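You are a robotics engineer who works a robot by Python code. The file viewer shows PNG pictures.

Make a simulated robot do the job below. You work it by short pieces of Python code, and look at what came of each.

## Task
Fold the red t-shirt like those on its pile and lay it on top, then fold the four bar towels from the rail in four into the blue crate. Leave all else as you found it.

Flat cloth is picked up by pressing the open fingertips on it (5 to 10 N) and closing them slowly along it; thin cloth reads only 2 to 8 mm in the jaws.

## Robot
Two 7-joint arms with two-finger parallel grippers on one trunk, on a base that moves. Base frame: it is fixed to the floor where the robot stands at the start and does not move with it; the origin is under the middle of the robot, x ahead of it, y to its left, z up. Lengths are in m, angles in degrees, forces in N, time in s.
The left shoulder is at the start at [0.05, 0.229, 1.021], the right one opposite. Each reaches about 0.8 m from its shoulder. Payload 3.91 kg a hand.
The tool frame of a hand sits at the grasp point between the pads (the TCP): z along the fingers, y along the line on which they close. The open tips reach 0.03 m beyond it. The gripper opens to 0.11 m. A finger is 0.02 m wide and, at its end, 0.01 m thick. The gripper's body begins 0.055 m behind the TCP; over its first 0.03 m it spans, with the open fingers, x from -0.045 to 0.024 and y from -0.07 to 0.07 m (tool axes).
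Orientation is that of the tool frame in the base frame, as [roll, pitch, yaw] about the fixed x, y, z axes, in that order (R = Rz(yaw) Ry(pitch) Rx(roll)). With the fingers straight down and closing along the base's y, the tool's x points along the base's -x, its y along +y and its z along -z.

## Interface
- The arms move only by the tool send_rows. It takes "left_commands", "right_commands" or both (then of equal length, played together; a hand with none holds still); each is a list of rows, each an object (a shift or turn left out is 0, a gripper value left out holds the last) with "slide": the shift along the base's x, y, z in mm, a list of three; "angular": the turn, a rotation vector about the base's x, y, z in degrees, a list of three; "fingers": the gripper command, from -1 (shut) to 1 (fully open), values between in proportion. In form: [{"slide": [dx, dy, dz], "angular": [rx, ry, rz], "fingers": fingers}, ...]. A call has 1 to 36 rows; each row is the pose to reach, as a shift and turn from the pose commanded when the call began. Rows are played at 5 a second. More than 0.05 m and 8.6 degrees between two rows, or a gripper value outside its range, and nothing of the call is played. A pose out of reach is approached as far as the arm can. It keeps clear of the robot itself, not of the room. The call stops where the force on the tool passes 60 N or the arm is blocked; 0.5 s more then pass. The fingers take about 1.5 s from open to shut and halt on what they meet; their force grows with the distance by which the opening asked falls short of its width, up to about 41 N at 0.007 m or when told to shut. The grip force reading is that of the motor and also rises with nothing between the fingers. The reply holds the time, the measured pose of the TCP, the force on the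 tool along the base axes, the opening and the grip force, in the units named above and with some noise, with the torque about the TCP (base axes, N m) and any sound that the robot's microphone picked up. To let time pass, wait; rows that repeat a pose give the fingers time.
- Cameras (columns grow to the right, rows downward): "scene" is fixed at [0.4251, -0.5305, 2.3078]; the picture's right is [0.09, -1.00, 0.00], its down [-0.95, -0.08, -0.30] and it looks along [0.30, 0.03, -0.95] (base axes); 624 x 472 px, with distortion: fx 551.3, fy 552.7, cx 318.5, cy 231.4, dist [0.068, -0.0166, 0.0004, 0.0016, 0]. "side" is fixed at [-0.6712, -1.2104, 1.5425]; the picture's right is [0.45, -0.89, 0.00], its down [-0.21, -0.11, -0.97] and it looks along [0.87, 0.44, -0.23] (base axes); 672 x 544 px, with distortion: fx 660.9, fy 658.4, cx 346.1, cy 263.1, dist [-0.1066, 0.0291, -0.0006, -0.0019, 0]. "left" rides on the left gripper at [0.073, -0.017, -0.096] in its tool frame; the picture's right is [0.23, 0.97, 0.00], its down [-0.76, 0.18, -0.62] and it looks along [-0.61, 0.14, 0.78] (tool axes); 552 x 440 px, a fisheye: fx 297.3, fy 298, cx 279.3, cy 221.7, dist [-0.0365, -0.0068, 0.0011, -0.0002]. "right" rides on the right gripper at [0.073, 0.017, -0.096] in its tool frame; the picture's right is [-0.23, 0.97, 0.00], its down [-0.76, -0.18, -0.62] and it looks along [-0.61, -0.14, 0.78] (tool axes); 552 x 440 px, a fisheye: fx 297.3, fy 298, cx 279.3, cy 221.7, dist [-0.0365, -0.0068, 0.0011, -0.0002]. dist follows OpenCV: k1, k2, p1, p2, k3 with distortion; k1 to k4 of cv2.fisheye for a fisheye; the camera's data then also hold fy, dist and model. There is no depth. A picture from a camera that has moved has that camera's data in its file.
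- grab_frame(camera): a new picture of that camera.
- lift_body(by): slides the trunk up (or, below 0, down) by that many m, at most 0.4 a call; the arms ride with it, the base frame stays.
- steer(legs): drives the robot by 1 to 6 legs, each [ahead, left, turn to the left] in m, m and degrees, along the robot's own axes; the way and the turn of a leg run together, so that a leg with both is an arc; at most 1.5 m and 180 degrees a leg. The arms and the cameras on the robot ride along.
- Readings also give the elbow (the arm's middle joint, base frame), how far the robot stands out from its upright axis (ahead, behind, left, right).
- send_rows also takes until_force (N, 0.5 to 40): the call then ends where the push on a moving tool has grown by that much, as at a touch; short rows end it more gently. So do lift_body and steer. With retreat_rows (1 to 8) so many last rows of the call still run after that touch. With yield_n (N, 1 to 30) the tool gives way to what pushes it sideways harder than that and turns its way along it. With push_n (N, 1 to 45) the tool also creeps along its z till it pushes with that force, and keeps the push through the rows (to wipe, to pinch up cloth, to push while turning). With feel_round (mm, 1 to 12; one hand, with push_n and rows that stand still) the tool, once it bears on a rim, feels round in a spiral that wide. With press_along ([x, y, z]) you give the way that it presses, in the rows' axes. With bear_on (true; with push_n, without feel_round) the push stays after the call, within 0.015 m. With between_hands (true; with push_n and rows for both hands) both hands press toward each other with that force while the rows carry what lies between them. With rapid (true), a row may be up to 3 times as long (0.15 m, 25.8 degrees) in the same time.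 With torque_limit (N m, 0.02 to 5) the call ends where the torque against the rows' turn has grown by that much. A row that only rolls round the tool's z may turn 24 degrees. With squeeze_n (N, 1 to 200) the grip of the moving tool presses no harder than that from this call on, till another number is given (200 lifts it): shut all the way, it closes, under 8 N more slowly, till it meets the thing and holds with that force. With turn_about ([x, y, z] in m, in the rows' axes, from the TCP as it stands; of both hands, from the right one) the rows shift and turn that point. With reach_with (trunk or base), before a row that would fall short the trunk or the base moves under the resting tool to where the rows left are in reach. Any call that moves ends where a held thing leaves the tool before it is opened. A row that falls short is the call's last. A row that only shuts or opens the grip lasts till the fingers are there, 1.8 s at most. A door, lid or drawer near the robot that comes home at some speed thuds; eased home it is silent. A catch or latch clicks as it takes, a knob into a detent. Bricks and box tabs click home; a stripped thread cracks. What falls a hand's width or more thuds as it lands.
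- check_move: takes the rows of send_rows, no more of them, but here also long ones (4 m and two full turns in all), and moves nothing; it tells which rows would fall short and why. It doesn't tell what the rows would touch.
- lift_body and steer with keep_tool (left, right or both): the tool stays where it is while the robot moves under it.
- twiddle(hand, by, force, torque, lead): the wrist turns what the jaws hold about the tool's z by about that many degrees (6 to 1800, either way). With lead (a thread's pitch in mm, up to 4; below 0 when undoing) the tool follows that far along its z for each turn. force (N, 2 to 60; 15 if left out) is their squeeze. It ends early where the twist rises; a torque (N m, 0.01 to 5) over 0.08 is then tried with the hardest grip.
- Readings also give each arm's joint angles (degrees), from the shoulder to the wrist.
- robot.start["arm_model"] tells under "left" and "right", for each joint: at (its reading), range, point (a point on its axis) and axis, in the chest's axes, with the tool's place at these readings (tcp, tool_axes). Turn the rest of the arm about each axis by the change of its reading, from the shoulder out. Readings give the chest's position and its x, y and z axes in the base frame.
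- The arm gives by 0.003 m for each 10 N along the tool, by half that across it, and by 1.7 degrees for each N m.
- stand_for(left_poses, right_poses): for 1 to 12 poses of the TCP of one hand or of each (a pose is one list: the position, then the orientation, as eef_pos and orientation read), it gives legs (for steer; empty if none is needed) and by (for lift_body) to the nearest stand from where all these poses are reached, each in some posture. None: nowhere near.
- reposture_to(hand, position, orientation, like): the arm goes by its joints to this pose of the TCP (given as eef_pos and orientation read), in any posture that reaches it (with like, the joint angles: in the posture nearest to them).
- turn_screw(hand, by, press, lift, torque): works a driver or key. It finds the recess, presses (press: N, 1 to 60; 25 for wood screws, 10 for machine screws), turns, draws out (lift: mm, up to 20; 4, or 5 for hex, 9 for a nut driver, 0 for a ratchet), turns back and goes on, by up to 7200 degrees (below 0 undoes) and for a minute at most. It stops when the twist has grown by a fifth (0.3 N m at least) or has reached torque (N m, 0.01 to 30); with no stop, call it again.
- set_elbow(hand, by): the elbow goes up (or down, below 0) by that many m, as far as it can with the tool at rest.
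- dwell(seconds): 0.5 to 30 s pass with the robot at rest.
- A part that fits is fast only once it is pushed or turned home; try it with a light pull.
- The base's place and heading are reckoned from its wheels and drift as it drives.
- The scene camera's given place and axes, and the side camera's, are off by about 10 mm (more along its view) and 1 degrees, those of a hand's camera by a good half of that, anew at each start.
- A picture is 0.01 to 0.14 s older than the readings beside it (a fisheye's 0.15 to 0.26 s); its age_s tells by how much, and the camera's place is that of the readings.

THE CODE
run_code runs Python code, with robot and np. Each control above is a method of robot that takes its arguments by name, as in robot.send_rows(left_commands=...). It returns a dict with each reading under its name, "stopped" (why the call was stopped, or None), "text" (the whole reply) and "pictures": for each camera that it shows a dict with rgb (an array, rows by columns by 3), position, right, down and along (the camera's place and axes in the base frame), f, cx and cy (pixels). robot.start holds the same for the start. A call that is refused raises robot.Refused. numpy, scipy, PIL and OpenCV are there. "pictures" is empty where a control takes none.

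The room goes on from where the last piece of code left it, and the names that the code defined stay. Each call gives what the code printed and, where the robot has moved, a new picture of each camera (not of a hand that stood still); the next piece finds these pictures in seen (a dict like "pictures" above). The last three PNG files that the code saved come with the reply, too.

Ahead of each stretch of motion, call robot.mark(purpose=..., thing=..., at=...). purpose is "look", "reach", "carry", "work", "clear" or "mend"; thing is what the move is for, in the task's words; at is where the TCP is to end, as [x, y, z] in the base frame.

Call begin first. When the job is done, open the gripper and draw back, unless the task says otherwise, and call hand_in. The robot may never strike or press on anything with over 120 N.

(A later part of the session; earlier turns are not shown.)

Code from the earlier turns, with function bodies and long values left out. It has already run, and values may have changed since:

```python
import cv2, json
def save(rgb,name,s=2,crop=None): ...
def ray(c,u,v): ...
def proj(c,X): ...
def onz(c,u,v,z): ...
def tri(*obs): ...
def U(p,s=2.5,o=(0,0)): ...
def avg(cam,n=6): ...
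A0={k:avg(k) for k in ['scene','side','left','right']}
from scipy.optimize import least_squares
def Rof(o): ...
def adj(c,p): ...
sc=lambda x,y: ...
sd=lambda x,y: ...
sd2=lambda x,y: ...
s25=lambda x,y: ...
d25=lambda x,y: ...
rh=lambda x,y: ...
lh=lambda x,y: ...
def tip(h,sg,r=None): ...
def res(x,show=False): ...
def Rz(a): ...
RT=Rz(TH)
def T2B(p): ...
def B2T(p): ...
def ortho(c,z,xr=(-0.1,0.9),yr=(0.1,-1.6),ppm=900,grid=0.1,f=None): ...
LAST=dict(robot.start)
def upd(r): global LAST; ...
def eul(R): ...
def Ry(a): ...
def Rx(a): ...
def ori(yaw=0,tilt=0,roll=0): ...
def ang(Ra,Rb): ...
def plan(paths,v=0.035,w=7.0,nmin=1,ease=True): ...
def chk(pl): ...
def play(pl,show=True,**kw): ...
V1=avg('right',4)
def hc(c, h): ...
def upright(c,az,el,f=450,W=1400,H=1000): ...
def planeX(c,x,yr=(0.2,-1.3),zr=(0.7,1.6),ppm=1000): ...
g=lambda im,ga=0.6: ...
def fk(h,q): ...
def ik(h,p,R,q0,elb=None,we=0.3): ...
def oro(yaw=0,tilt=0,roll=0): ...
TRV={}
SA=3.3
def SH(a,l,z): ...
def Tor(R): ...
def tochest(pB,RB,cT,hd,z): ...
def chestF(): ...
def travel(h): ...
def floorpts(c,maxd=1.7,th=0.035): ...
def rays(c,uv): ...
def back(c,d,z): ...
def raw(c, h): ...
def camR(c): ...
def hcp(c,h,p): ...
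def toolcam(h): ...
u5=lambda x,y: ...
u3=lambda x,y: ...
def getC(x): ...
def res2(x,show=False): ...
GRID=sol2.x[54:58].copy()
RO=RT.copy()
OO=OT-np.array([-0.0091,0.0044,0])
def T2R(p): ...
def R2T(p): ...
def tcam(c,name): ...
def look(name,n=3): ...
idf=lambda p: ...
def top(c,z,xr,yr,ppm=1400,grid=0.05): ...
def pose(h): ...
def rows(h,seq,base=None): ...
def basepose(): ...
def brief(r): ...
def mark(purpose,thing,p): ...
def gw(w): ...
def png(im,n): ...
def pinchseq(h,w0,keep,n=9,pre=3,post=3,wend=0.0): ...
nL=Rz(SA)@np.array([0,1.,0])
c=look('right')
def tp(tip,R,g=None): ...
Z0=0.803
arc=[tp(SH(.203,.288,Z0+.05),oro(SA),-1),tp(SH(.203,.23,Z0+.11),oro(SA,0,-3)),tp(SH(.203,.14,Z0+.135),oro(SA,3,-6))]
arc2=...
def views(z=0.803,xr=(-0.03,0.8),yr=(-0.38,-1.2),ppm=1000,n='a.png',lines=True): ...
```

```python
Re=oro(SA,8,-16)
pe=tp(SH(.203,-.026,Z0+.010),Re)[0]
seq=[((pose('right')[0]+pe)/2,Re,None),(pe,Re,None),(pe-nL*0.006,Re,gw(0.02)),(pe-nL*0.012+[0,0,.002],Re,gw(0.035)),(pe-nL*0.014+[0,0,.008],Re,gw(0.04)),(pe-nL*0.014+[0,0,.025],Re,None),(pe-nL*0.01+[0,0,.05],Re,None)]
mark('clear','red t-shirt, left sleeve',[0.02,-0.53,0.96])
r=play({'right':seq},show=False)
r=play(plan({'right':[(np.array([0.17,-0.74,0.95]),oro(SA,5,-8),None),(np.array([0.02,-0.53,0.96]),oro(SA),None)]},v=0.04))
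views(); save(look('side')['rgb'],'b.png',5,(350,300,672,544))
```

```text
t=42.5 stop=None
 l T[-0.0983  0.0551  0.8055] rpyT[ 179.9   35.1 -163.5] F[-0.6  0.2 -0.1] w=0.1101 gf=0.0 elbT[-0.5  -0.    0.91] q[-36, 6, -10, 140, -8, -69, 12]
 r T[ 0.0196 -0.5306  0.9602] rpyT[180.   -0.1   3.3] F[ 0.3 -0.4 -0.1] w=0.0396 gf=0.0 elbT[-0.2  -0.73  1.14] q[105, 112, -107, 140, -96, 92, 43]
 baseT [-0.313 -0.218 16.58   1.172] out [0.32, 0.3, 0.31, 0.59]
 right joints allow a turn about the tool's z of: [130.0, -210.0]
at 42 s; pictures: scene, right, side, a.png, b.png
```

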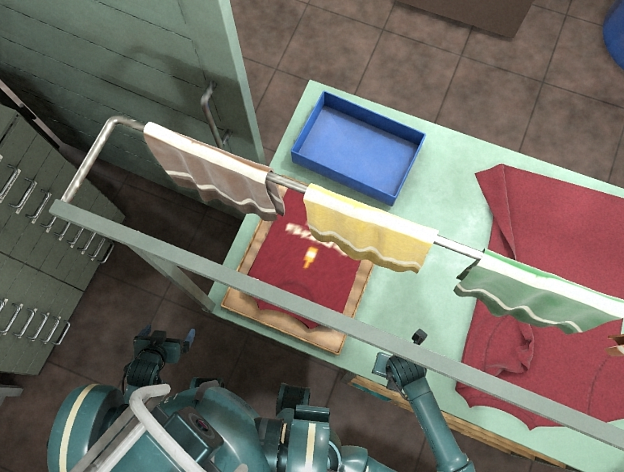

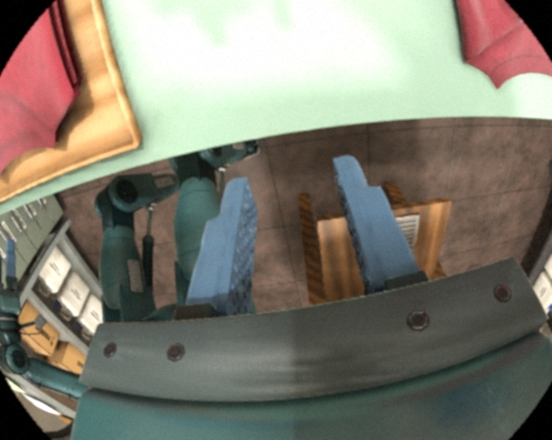

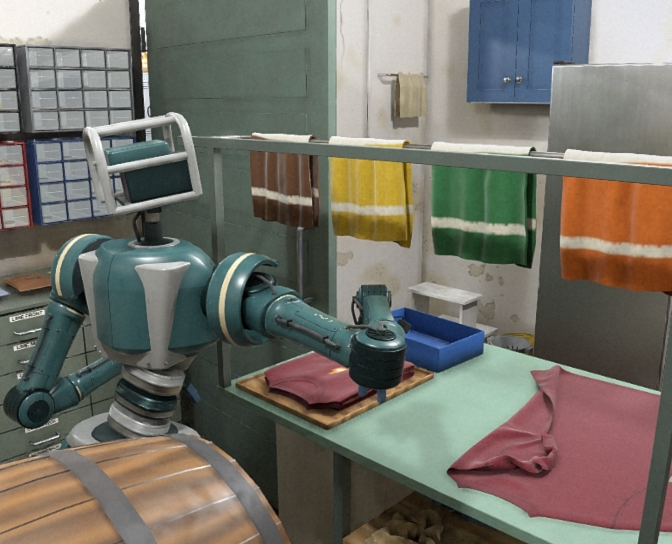

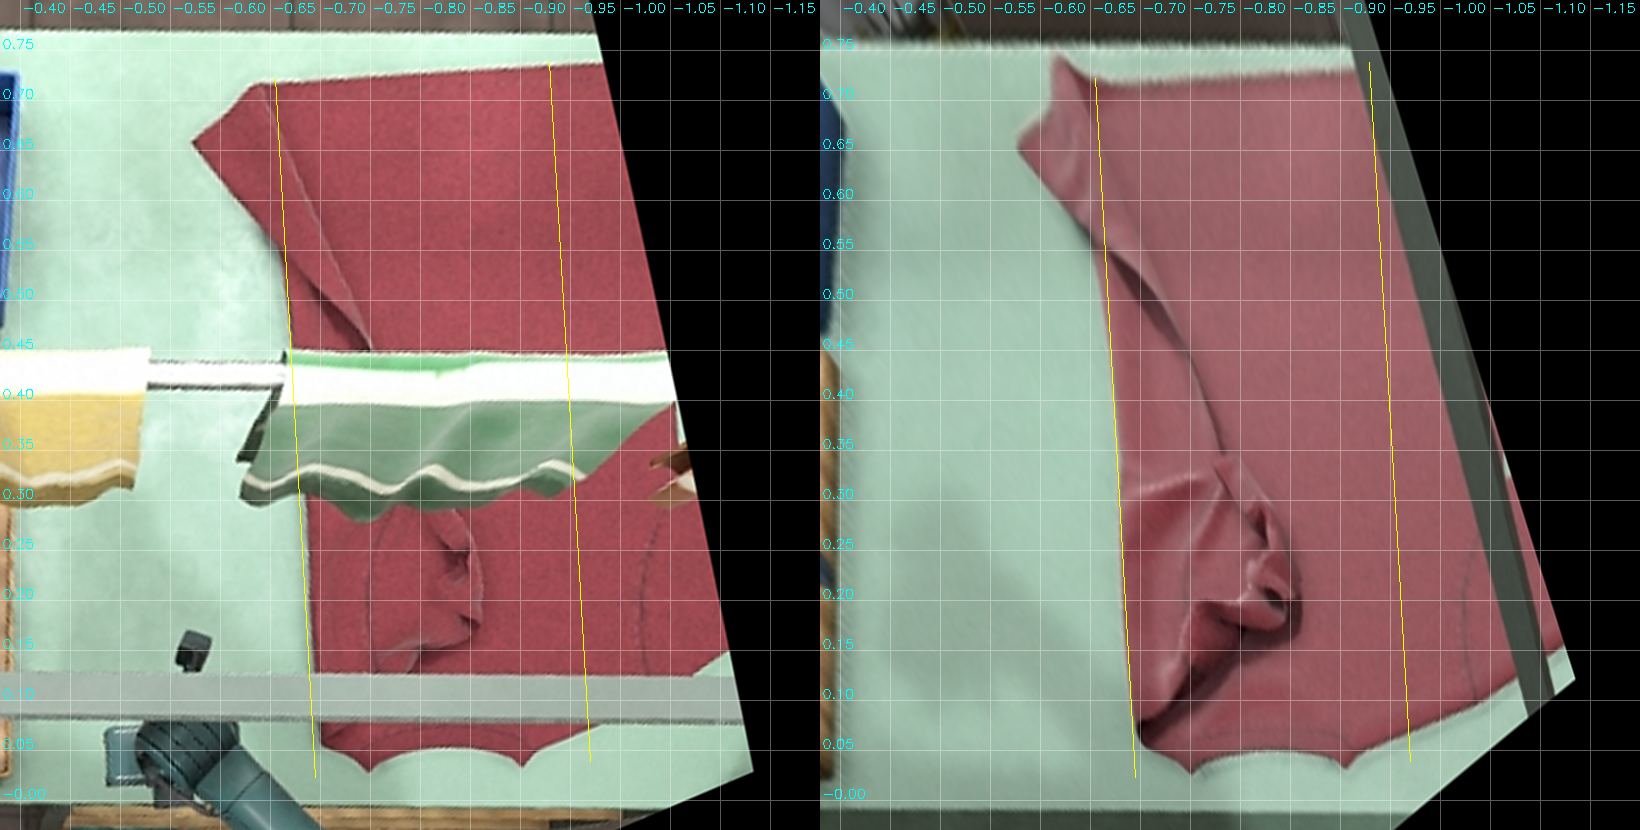

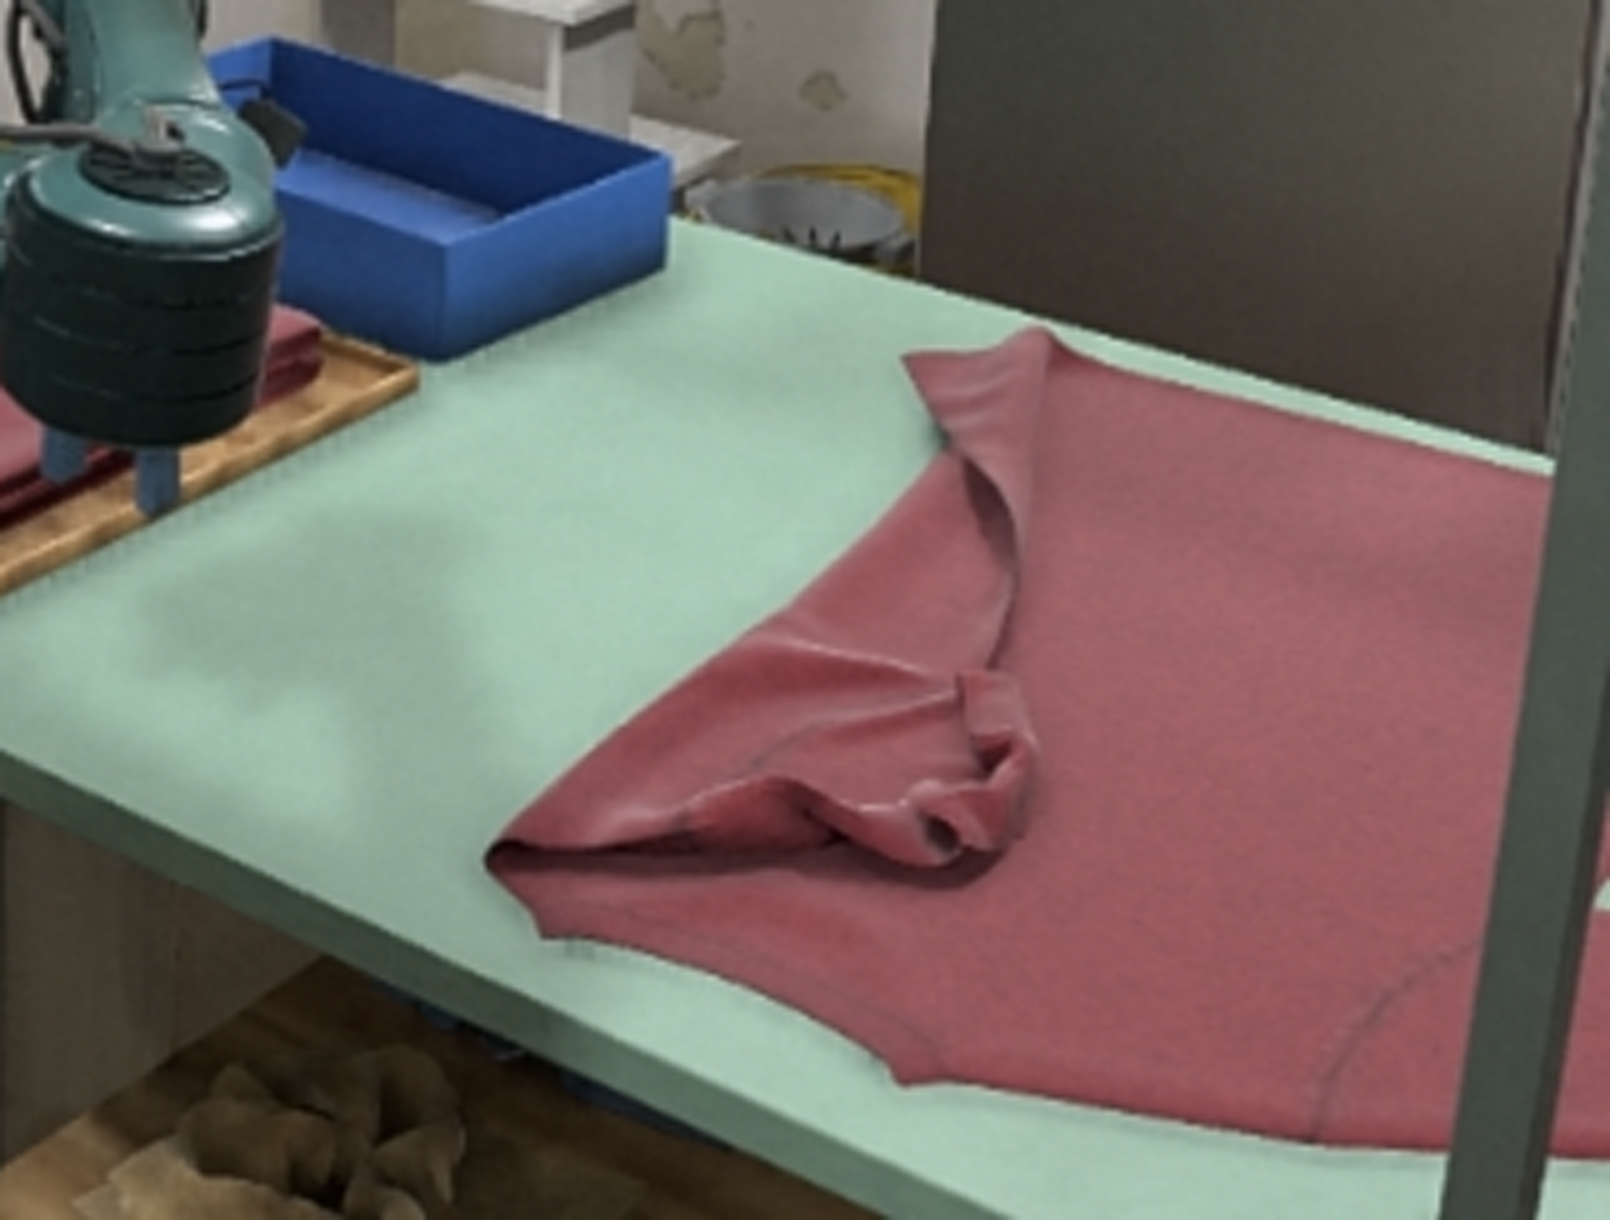

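```python
V1t=tcam(V1,'right'); Dt=tcam(A0['side'],'side'); St=tcam(A0['scene'],'scene')
obs=[(V1t,u3(*p)) for p in [(440,510),(510,490),(600,530),(690,690),(710,800),(690,930),(378,620),(368,720)]]+[(Dt,U(p)) for p in [(470,1085),(528,1102),(595,1165),(660,1255),(720,1350)]]
def rb(x):
    r=[]
    for c,uv in obs:
        o,d=ray(c,*uv); X=o+d*(x[0]-o[0])/d[0]; r.append(np.hypot(X[1]-x[1],X[2]-x[2])-x[3])
    return r
s=least_squares(rb,[-.5,-.7,.93,.2]); print(s.x,np.round(s.fun,3))
for p in [(262,130),(890,452),(55,425),(80,440)]: print(p,onz(V1t,*u3(*p),0))
o,d=ray(V1t,*u3(75,800)); print([o+d*(y-o[1])/d[1] for y in (-0.5,-0.55)])
q0=np.array(LAST['right_joint angles']); q1=TRV['right'][2]; Rb=Rz(16.6); c=np.array([-0.66,0.2,1.17])
for t in np.linspace(0,1,11):
    p,R,pts=fk('right',q0+t*(q1-q0)); print(round(t,1),c+Rb@p,c+Rb@pts[3],c+Rb@pts[5])
```

```text
[-0.495  -0.6692  0.9233  0.1723] [ 0.002  0.001  0.002 -0.007 -0.006 -0.002 -0.001  0.001 -0.005  0.    -0.001  0.002  0.015]
(262, 130) [-0.9759 -0.4913  0.    ]
(890, 452) [-0.6214 -1.9912  0.    ]
(55, 425) [-1.9328 -0.5335  0.    ]
(80, 440) [-1.9483 -0.6144  0.    ]
[array([-1.0843, -0.5   ,  0.9043]), array([-1.2598, -0.55  ,  0.8744])]
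0.0 [-0.3265 -0.1124  0.9585] [-0.5497 -0.3143  1.14  ] [-0.327  -0.1125  1.1485]
0.1 [-0.3154 -0.0328  0.9582] [-0.4963 -0.3117  1.167 ] [-0.3128 -0.0747  1.1435]
0.2 [-0.3282  0.0607  0.9621] [-0.4412 -0.2973  1.1667] [-0.3064 -0.0315  1.1268]
0.3 [-0.3559  0.1509  0.9831] [-0.3957 -0.2749  1.1395] [-0.3107  0.0113  1.1039]
0.4 [-0.3773  0.2226  1.0246] [-0.3698 -0.2481  1.0912] [-0.3243  0.0489  1.0807]
0.5 [-0.3712  0.2657  1.0726] [-0.3703 -0.2197  1.0309] [-0.3429  0.0782  1.0609]
0.6 [-0.3315  0.2763  1.1004] [-0.3993 -0.1916  0.97  ] [-0.3616  0.0971  1.0448]
0.7 [-0.2753  0.2558  1.0824] [-0.4545 -0.1645  0.9197] [-0.3775  0.1047  1.0294]
0.8 [-0.2367  0.2105  1.0112] [-0.5292 -0.1377  0.8896] [-0.3916  0.1005  1.011 ]
0.9 [-0.2502  0.1507  0.9058] [-0.6139 -0.11    0.8854] [-0.4086  0.0847  0.9873]
1.0 [-0.3307  0.0895  0.8044] [-0.6973 -0.0796  0.9087] [-0.4351  0.0583  0.9601]
at 42 s; pictures: none, as the robot has not moved
```

```python
def leg(x,y,frm=None):
    bx,by,hd,_=frm or basepose(); d=Rz(hd).T@np.array([x-bx,y-by,0]); return [float(d[0]),float(d[1]),0.]
mark('reach','red t-shirt, right side (walk round the barrel)',[0.2,-1.12,0.9])
r=upd(robot.steer(legs=[leg(-0.66,0.2)])); brief(r)
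if not r['stopped']:
    r=travel('right'); brief(r)
```

```text
t=47.1 stop=None
 l T[-0.4458  0.4689  0.8055] rpyT[ 180.    35.2 -163.9] F[-0.2  0.5  0. ] w=0.1101 gf=0.0 elbT[-0.85  0.41  0.91] q[-36, 6, -10, 140, -8, -69, 12]
 r T[-0.3319 -0.1175  0.9604] rpyT[180.   -0.1   2.8] F[-0.1 -0.3  0. ] w=0.0396 gf=0.0 elbT[-0.56 -0.32  1.14] q[105, 112, -107, 140, -96, 92, 43]
 baseT [-0.663  0.198 16.156  1.172] out [0.32, 0.3, 0.31, 0.59]
t=52.4 stop=None
 l T[-0.4453  0.4679  0.8055] rpyT[ 179.9   35.1 -163.9] F[-0.5 -0.  -0.3] w=0.1101 gf=0.1 elbT[-0.85  0.41  0.91] q[-36, 6, -10, 140, -8, -69, 12]
 r T[-0.3343  0.084   0.8066] rpyT[-179.8   34.9 -163.6] F[-1.2  0.2 -1.3] w=0.0396 gf=0.1 elbT[-0.7  -0.08  0.91] q[-36, 6, -10, 140, -8, -70, 11]
 baseT [-0.662  0.197 16.15   1.172] out [0.31, 0.3, 0.31, 0.31]
at 52 s; pictures: scene, right, left, side
```

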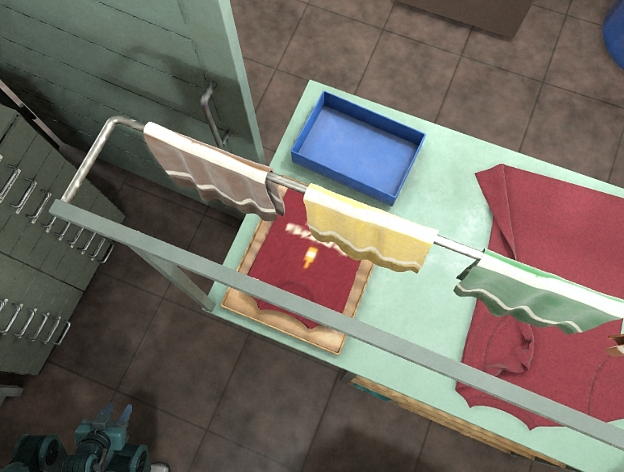

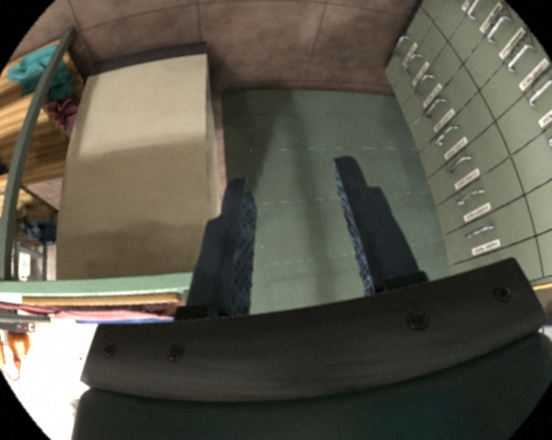

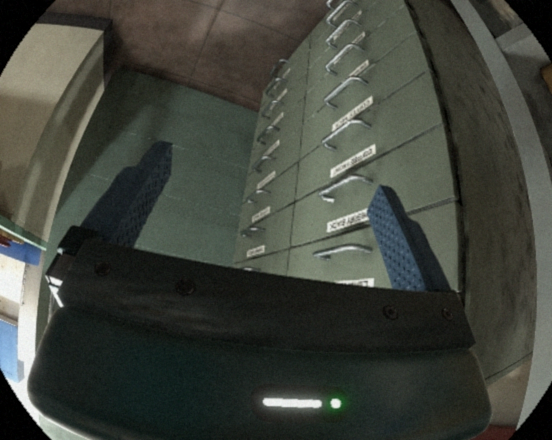

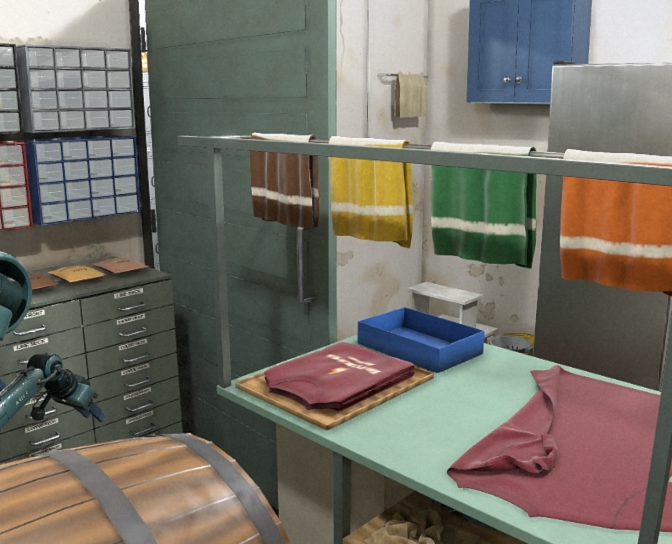

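```python
def gridfix(cs,apply=True,rng=0.12,maxd=1.8):
    global RO,OO
    Xs=[];ws=[]
    for c in cs:
        uv=floorpts(c)
        if len(uv)==0: continue
        X=back(c,rays(c,uv),0); d=np.linalg.norm(X-c['position'],axis=1); ok=d<maxd
        Xs.append(X[ok]); ws.append(d[ok]**2/c['position'][2]/300+0.002)
    X=np.vstack(Xs); w=np.concatenate(ws); b=np.array([*basepose()[:2],0])
    gx,gy,ga,gp=GRID
    def err(x):
        Y=((X-b)@Rz(x[2]).T+b+[x[0],x[1],0])@Rz(ga)
        ex=(Y[:,0]-gx+gp/2)%gp-gp/2; ey=(Y[:,1]-gy+gp/2)%gp-gp/2
        return ex,ey
    best=None
    for a in np.arange(-4,4.01,0.25):
        ex,ey=err([0,0,a]); ds=np.arange(-rng,rng+1e-6,0.003)
        sx=np.exp(-(((ex[None]+ds[:,None]+gp/2)%gp-gp/2)/w/1.5)**2).sum(1); sy=np.exp(-(((ey[None]+ds[:,None]+gp/2)%gp-gp/2)/w/1.5)**2).sum(1)
        sc_=sx.max()+sy.max()
        if best is None or sc_>best[0]: best=(sc_,[ds[sx.argmax()],ds[sy.argmax()],a],sx.max(),sy.max())
    def f(x):
        ex,ey=err(x); return np.where(abs(ex)<abs(ey),ex,ey)/w
    x=least_squares(f,best[1],loss='cauchy',x_scale=[.01,.01,.5]).x
    print('gridfix dx,dy,da',x.round(4),'support',round(best[2]),round(best[3]),'of',len(X))
    if apply: shift(*x)
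    return x
def shift(dx,dy,da=0):
    """true = Rz(da)(believed-b)+b+d"""
    global RO,OO
    b=np.array([*basepose()[:2],0]); tb=T2R(b); RO=RO@Rz(-da); OO=tb-RO@(b+[dx,dy,0])
def ahead(el=-30,n='a.png'):
    cs=[look(h,3) for h in ('left','right')]; hd=basepose()[2]; ims=[]
    for c in cs:
        c2=dict(c,rgb=g(c['rgb'],0.75))
        for k in ['right','down','along']: c2[k]=RT@c[k]
        ims.append(upright(c2,hd,el,300,820,700))
    png(np.hstack(ims),n); return cs
def floormap(cs,xr,yr,n='b.png',ppm=350):
    png(np.hstack([top(dict(c,rgb=g(c['rgb'],0.75)),0,xr,yr,ppm,0.2) for c in cs]),n)
r=upd(robot.steer(legs=[[0,0,-176]])); brief(r)
cs=ahead(); gridfix(cs,apply=False); floormap(cs,(-2.6,-0.6),(1.0,-1.3))
```

```text
t=59.9 stop=None
 l T[-0.8895 -0.0663  0.8054] rpyT[179.9  35.1  14. ] F[ 0.3 -0.1 -0.4] w=0.1101 gf=0.0 elbT[-0.49 -0.02  0.91] q[-36, 6, -10, 140, -8, -69, 12]
 r T[-0.9863  0.3217  0.8066] rpyT[-179.8   35.    14.4] F[ 1.2 -0.2 -1.2] w=0.0396 gf=0.1 elbT[-0.61  0.47  0.91] q[-36, 6, -10, 140, -8, -69, 11]
 baseT [  -0.662    0.197 -165.937    1.172] out [0.31, 0.3, 0.31, 0.31]
gridfix dx,dy,da [ 0.0385 -0.0039  3.9555] support 848 580 of 3922
at 60 s; pictures: scene, right, left, side, a.png, b.png
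```

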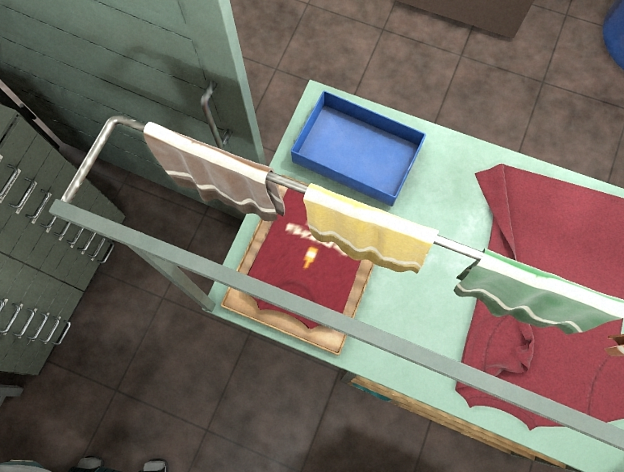

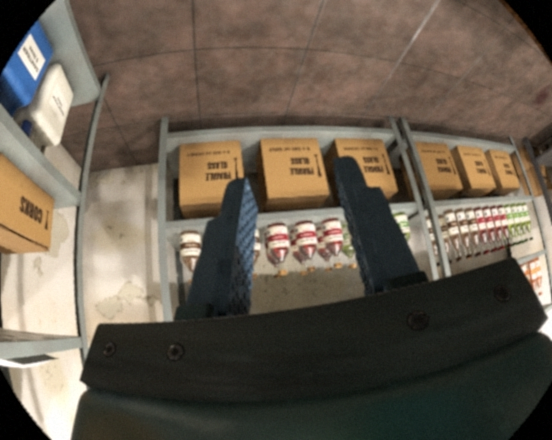

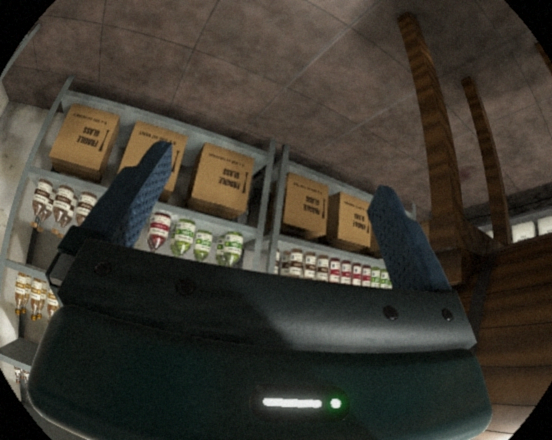

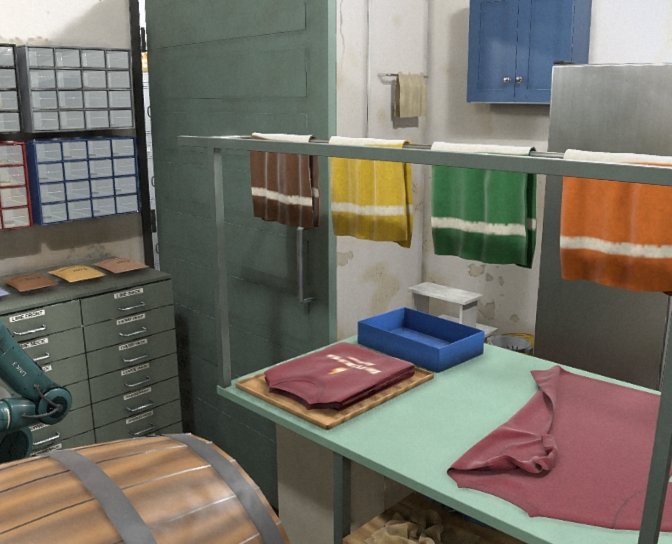

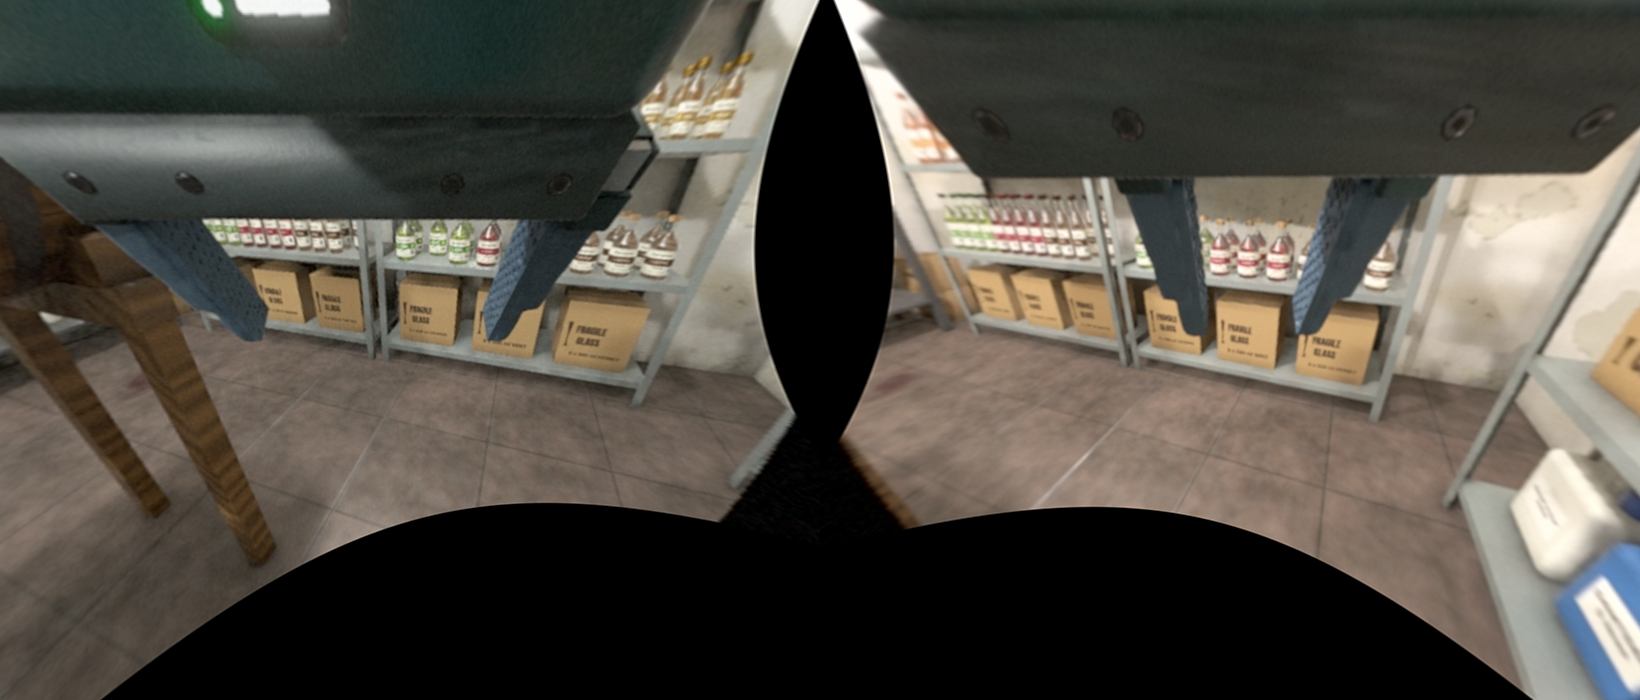

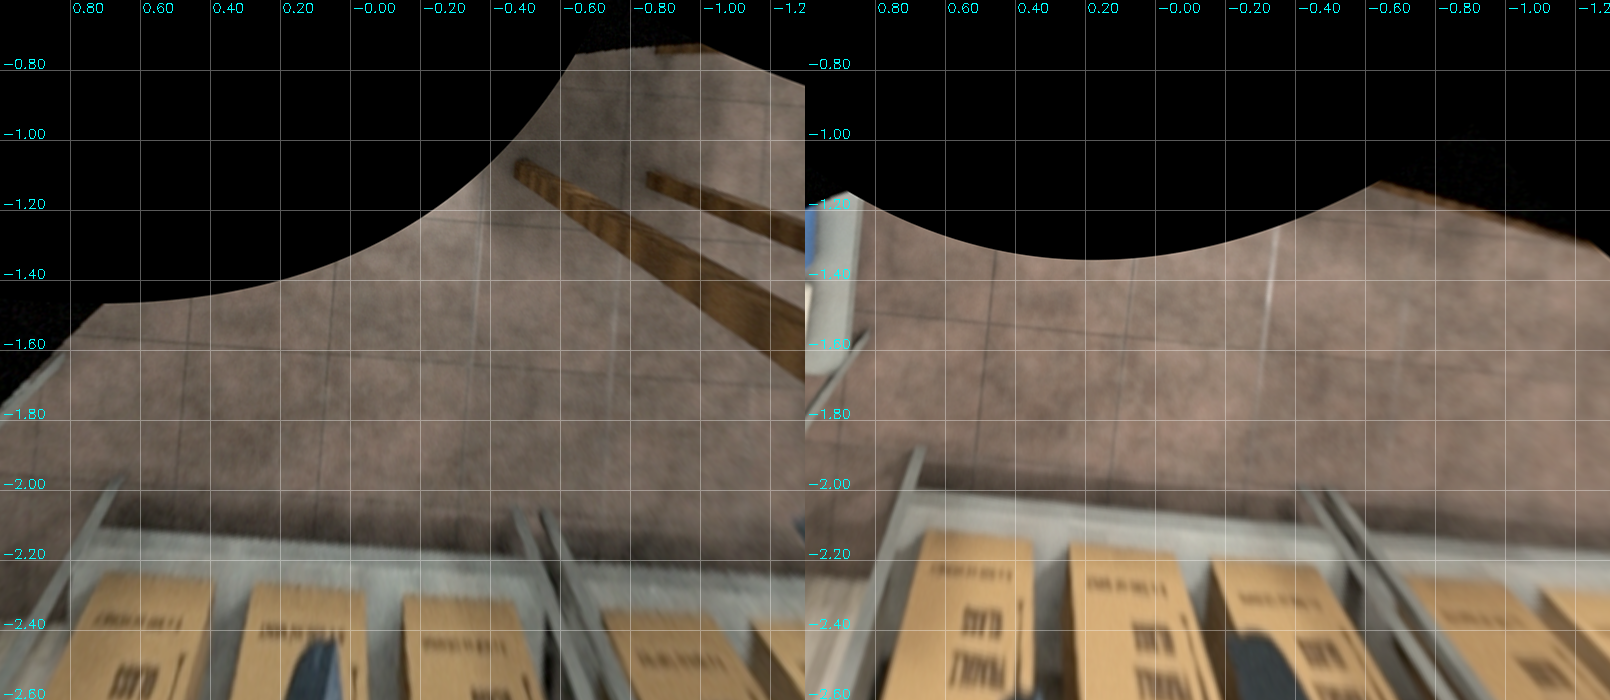

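```python
def gridfix(cs,apply=True,rng=0.12,maxd=2.0,ar=8):
    b=np.array([*basepose()[:2],0]); gx,gy,ga,gp=GRID; dat=[]
    for c in cs:
        uv=floorpts(c)
        if len(uv)<20: continue
        d=rays(c,uv); X=back(c,d,0); ds=np.linalg.norm(X-c['position'],axis=1); ok=ds<maxd
        if ok.sum()>20: dat.append((c,d[ok],ds[ok]**2/c['position'][2]/300+0.002))
    def err(x,i,tl=(0,0)):
        c,d,w=dat[i]; X=back(adj(c,np.array([0,0,0,tl[0],tl[1],0])),d,0)
        Y=((X-b)@Rz(x[2]).T+b+[x[0],x[1],0])@Rz(ga)
        return (Y[:,0]-gx+gp/2)%gp-gp/2,(Y[:,1]-gy+gp/2)%gp-gp/2,w
    best=None; ds=np.arange(-rng,rng+1e-6,0.004)
    for a in np.arange(-ar,ar+.01,0.5):
        ex,ey,w=[np.concatenate(z) for z in zip(*[err([0,0,a],i) for i in range(len(dat))])]
        sx=np.exp(-(((ex[None]+ds[:,None]+gp/2)%gp-gp/2)/w/2)**2).sum(1); sy=np.exp(-(((ey[None]+ds[:,None]+gp/2)%gp-gp/2)/w/2)**2).sum(1)
        if best is None or sx.max()+sy.max()>best[0]: best=(sx.max()+sy.max(),[ds[sx.argmax()],ds[sy.argmax()],a],sx.max(),sy.max())
    x=np.r_[best[1],np.zeros(2*len(dat))]
    for s in (4,2,1):
        def f(x):
            r=[x[3:]/0.6*3]
            for i in range(len(dat)):
                ex,ey,w=err(x,i,x[3+2*i:5+2*i]); e=np.where(abs(ex)<abs(ey),ex,ey)/w/s
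                r.append(e/np.sqrt(1+e*e))
            return np.concatenate(r)
        so=least_squares(f,x,x_scale=[.01,.01,.5]+[.5]*(2*len(dat))); x=so.x
    print('gridfix dx,dy,da',x[:3].round(4),'tilts',x[3:].round(2),'support',round(best[2]),round(best[3]),'inl',int((abs(so.fun)<.5).sum()),'of',len(so.fun))
    if apply: shift(*x[:3]); print('base now',np.round(basepose(),3))
    return x
x=gridfix(cs)
cs=[look(h,3) for h in ('left','right')]
cs=[adj(c,np.r_[0,0,0,x[3+2*i:5+2*i],0]) for i,c in enumerate(cs)]
floormap(cs,(-2.4,-0.6),(1.0,-2.0),ppm=280)
```

```text
gridfix dx,dy,da [ 0.0244 -0.001   4.0374] tilts [-0.12 -0.72 -1.37  0.07] support 986 768 inl 1523 of 4185
base now [  -0.638    0.196 -161.899    1.172]
at 60 s; pictures: b.png
```

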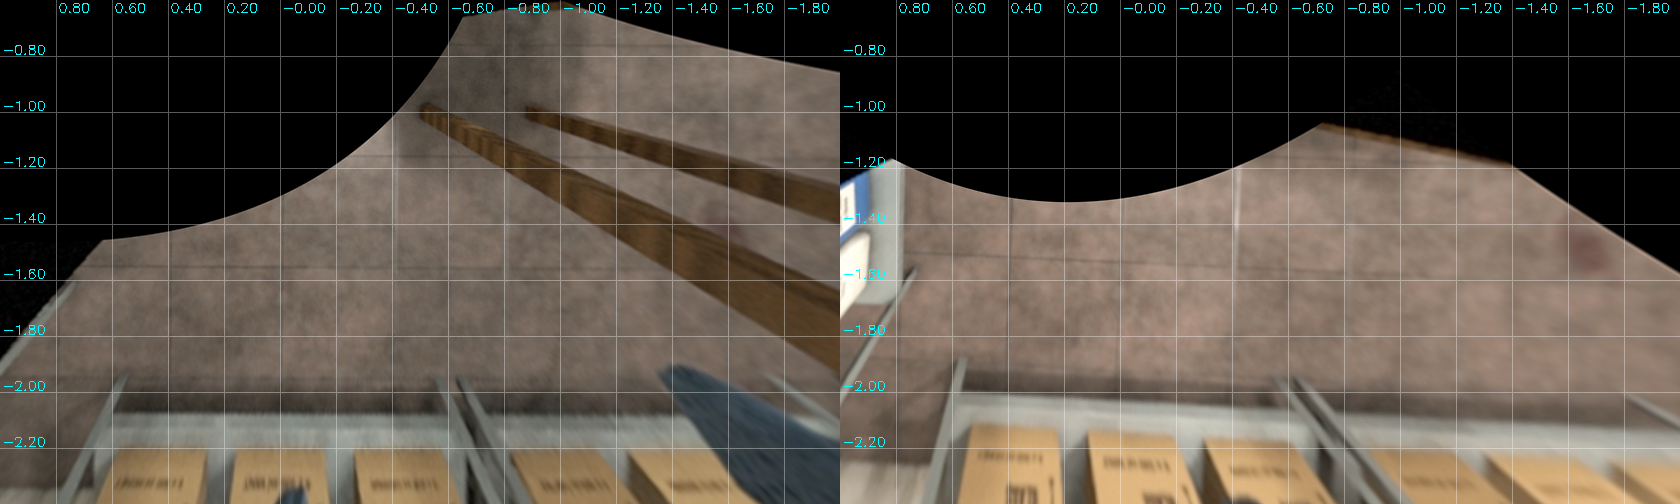

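```python
_fp=floorpts
def okfloor(X):
    x,y=X[:,0],X[:,1]
    return (x>-1.88)&(x<1.75)&(y<0.66)&(y>-1.9)&~((x>-0.05)&(x<0.82)&(y>-1.18)&(y<0.03))
def floorpts(c,**k):
    uv=_fp(c,**k)
    if len(uv)==0: return uv
    return uv[okfloor(back(c,rays(c,uv),0))]
print(basepose())
r=upd(robot.steer(legs=[[0.76,0,0],[0.2,0,72]])); brief(r)
cs=ahead(); x=gridfix(cs)
cs=[look(h,3) for h in ('left','right')]; floormap(cs,(-2.3,0.0),(0.0,-2.4),ppm=330)
```

```text
(np.float64(-0.6380529821510801), np.float64(0.19573518241623095), np.float64(-161.8992217671354), np.float64(1.1718999999999997))
t=67.2 stop=None
 l T[-1.2621 -0.4689  0.8054] rpyT[179.9  35.1  92.4] F[0.5 0.4 0. ] w=0.1101 gf=0.0 elbT[-1.22 -0.07  0.91] q[-36, 6, -10, 140, -8, -69, 12]
 r T[-1.6613 -0.4858  0.8066] rpyT[-179.8   35.    92.8] F[ 0.2  1.1 -1.4] w=0.0396 gf=0.1 elbT[-1.74 -0.09  0.91] q[-36, 6, -10, 140, -8, -69, 11]
 baseT [ -1.474  -0.194 -87.545   1.172] out [0.31, 0.3, 0.31, 0.31]
gridfix dx,dy,da [ 0.0159  0.0106 -2.7596] tilts [ 0.6  -0.07 -0.84 -0.83] support 654 508 inl 1137 of 2414
base now [ -1.458  -0.183 -90.305   1.172]
at 67 s; pictures: scene, right, left, side, a.png, b.png
```

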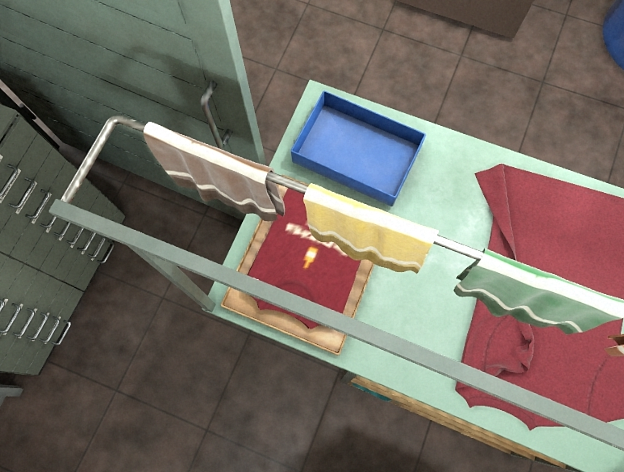

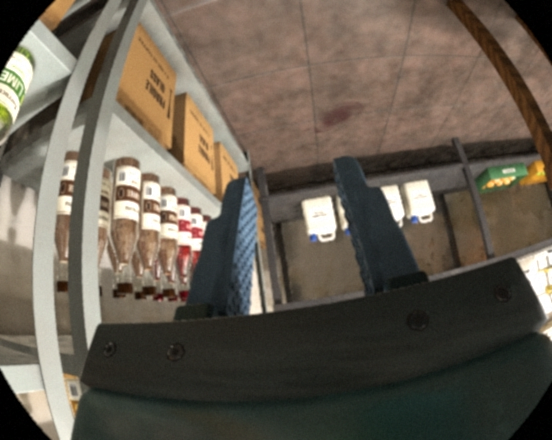

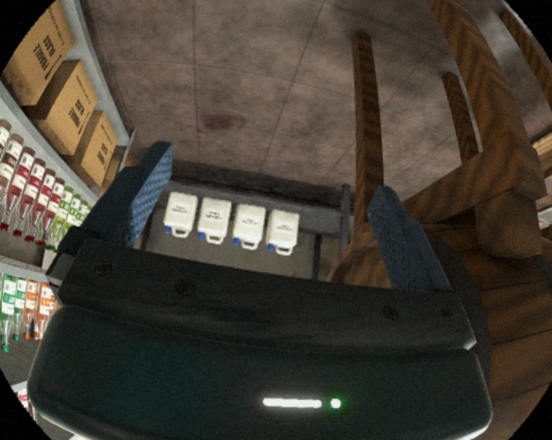

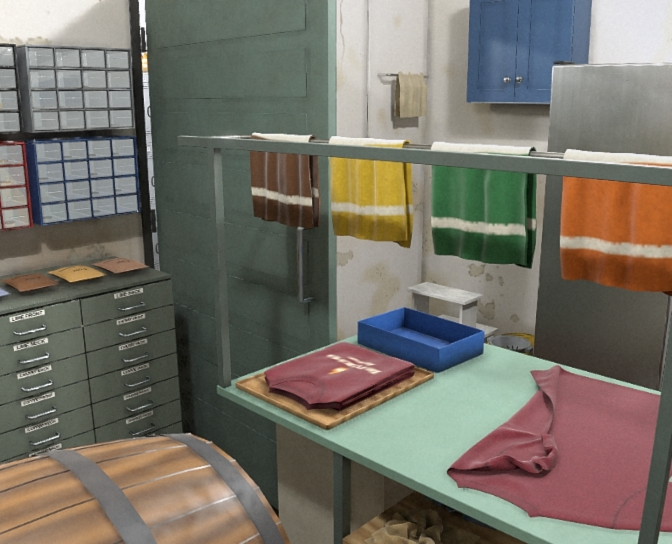

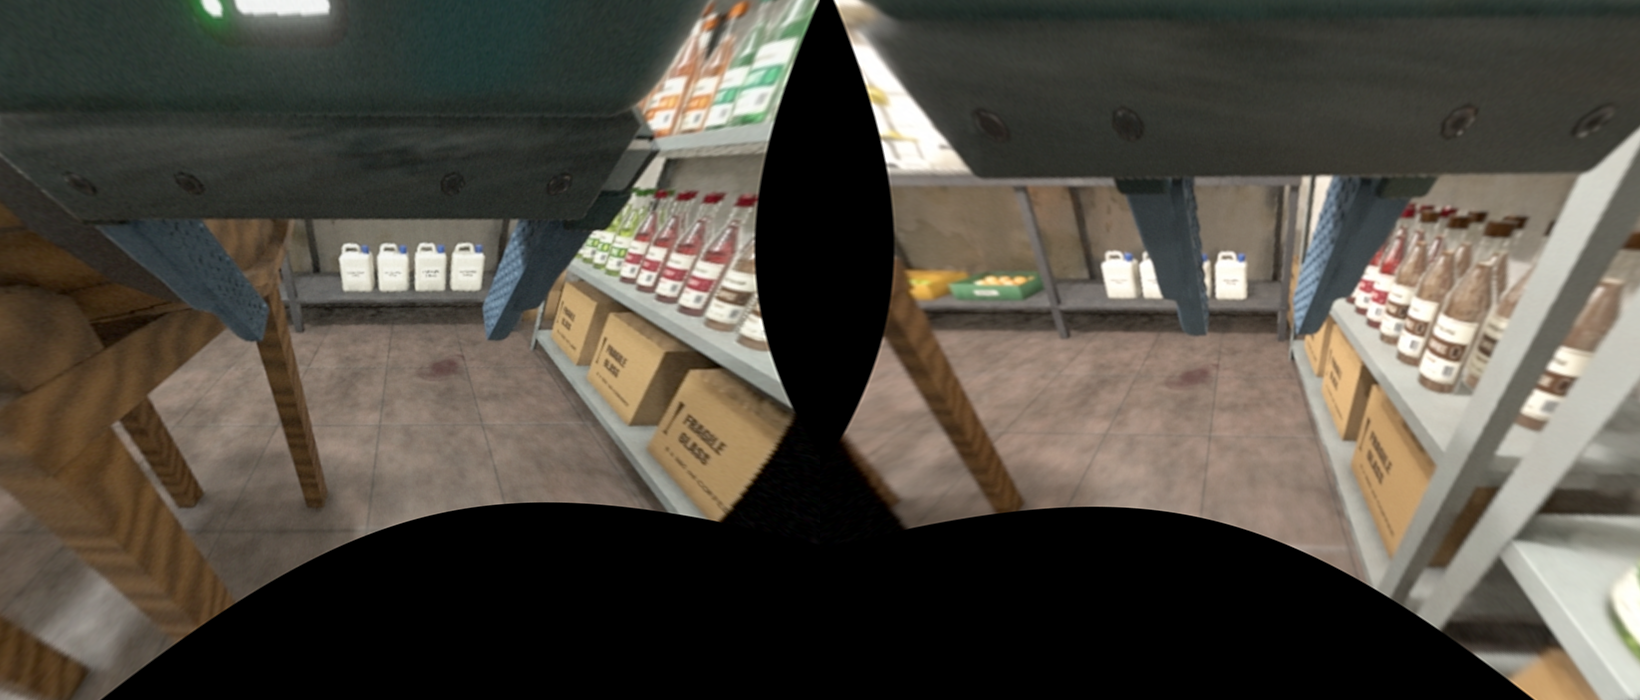

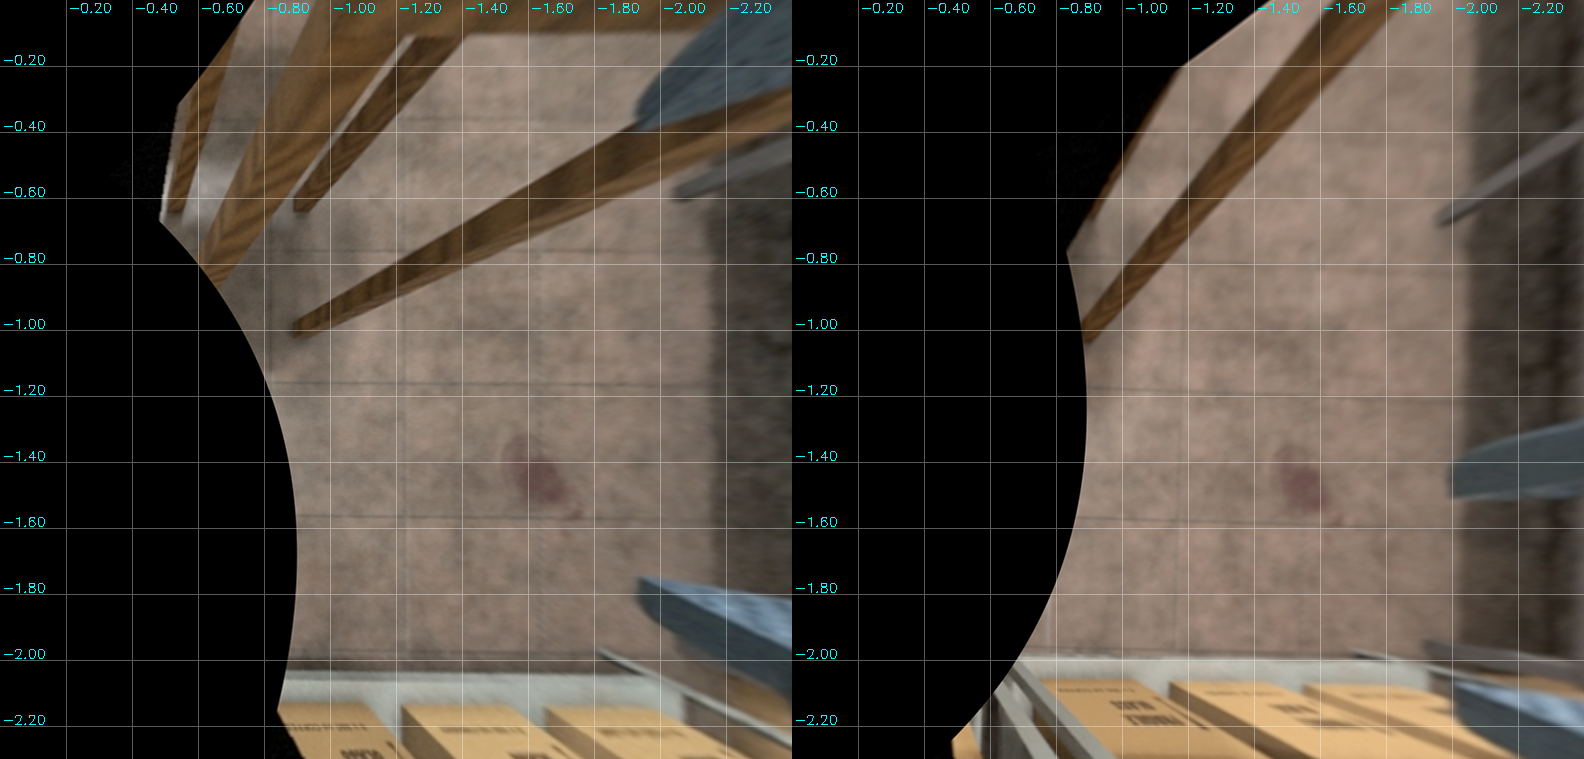

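```python
def predict(legs,frm=None):
    x,y,hd=(frm or basepose())[:3]
    for a,l,t in legs:
        k=np.sinc(np.radians(t)/2/np.pi); d=Rz(hd+t/2)@np.array([a,l,0])*k; x+=d[0];y+=d[1];hd+=t
    return x,y,hd
def arcleg(x,y,hd,frm=None):
    bx,by,h0=(frm or basepose())[:3]; t=(hd-h0+180)%360-180; k=np.sinc(np.radians(t)/2/np.pi)
    d=Rz(h0+t/2).T@np.array([x-bx,y-by,0])/k; return [float(d[0]),float(d[1]),float(t)]
def route(ways):
    f=basepose()[:3]; L=[]
    for w in ways: L.append(arcleg(*w,frm=f)); f=w
    return L
def drive(ways,**kw):
    L=route(ways); print(np.round(L,3).tolist()); pr=predict(L)
    r=upd(robot.steer(legs=L,**kw))
    if not r['stopped']:
        b=basepose(); da=(pr[2]-b[2]+180)%360-180; print('odo vs commanded',np.round([pr[0]-b[0],pr[1]-b[1],da],3))
        if not kw.get('keep_tool') and sum(abs(l[2]) for l in L)>25: shift(pr[0]-b[0],pr[1]-b[1],da)
    brief(r); return r
r=drive([(-1.535,-0.34,-90),(-1.535,-1.18,-90),(-1.185,-1.53,0),(-0.75,-1.53,0)])
cs=ahead(); x=gridfix(cs)
cs=[look(h,3) for h in ('left','right')]; floormap(cs,(-0.6,2.0),(-0.6,-2.4),ppm=380)
```

```text
[[0.157, -0.076, 0.305], [0.84, -0.0, 0.0], [0.55, -0.0, 90.0], [0.435, 0.0, 0.0]]
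odo vs commanded [-0.006 -0.004 -3.465]
t=78.9 stop=None
 l T[-0.466  -1.3297  0.8057] rpyT[179.9  35.1 179.9] F[-0.7  0.4 -0.2] w=0.1101 gf=0.1 elbT[-0.87 -1.27  0.91] q[-36, 6, -10, 140, -8, -69, 12]
 r T[-0.4661 -1.7296  0.8068] rpyT[-179.8   35.  -179.7] F[-1.2 -0.1 -1.1] w=0.0396 gf=0.1 elbT[-0.87 -1.79  0.91] q[-36, 6, -10, 140, -8, -69, 11]
 baseT [-0.75  -1.53   0.     1.172] out [0.31, 0.3, 0.31, 0.31]
 cut short: leg 3
gridfix dx,dy,da [-0.0004  0.0044 -0.7131] tilts [-0.1   0.8   0.59 -0.92] support 481 541 inl 1006 of 2122
base now [-0.75  -1.526 -0.713  1.172]
at 79 s; pictures: scene, right, left, side, a.png, b.png
```

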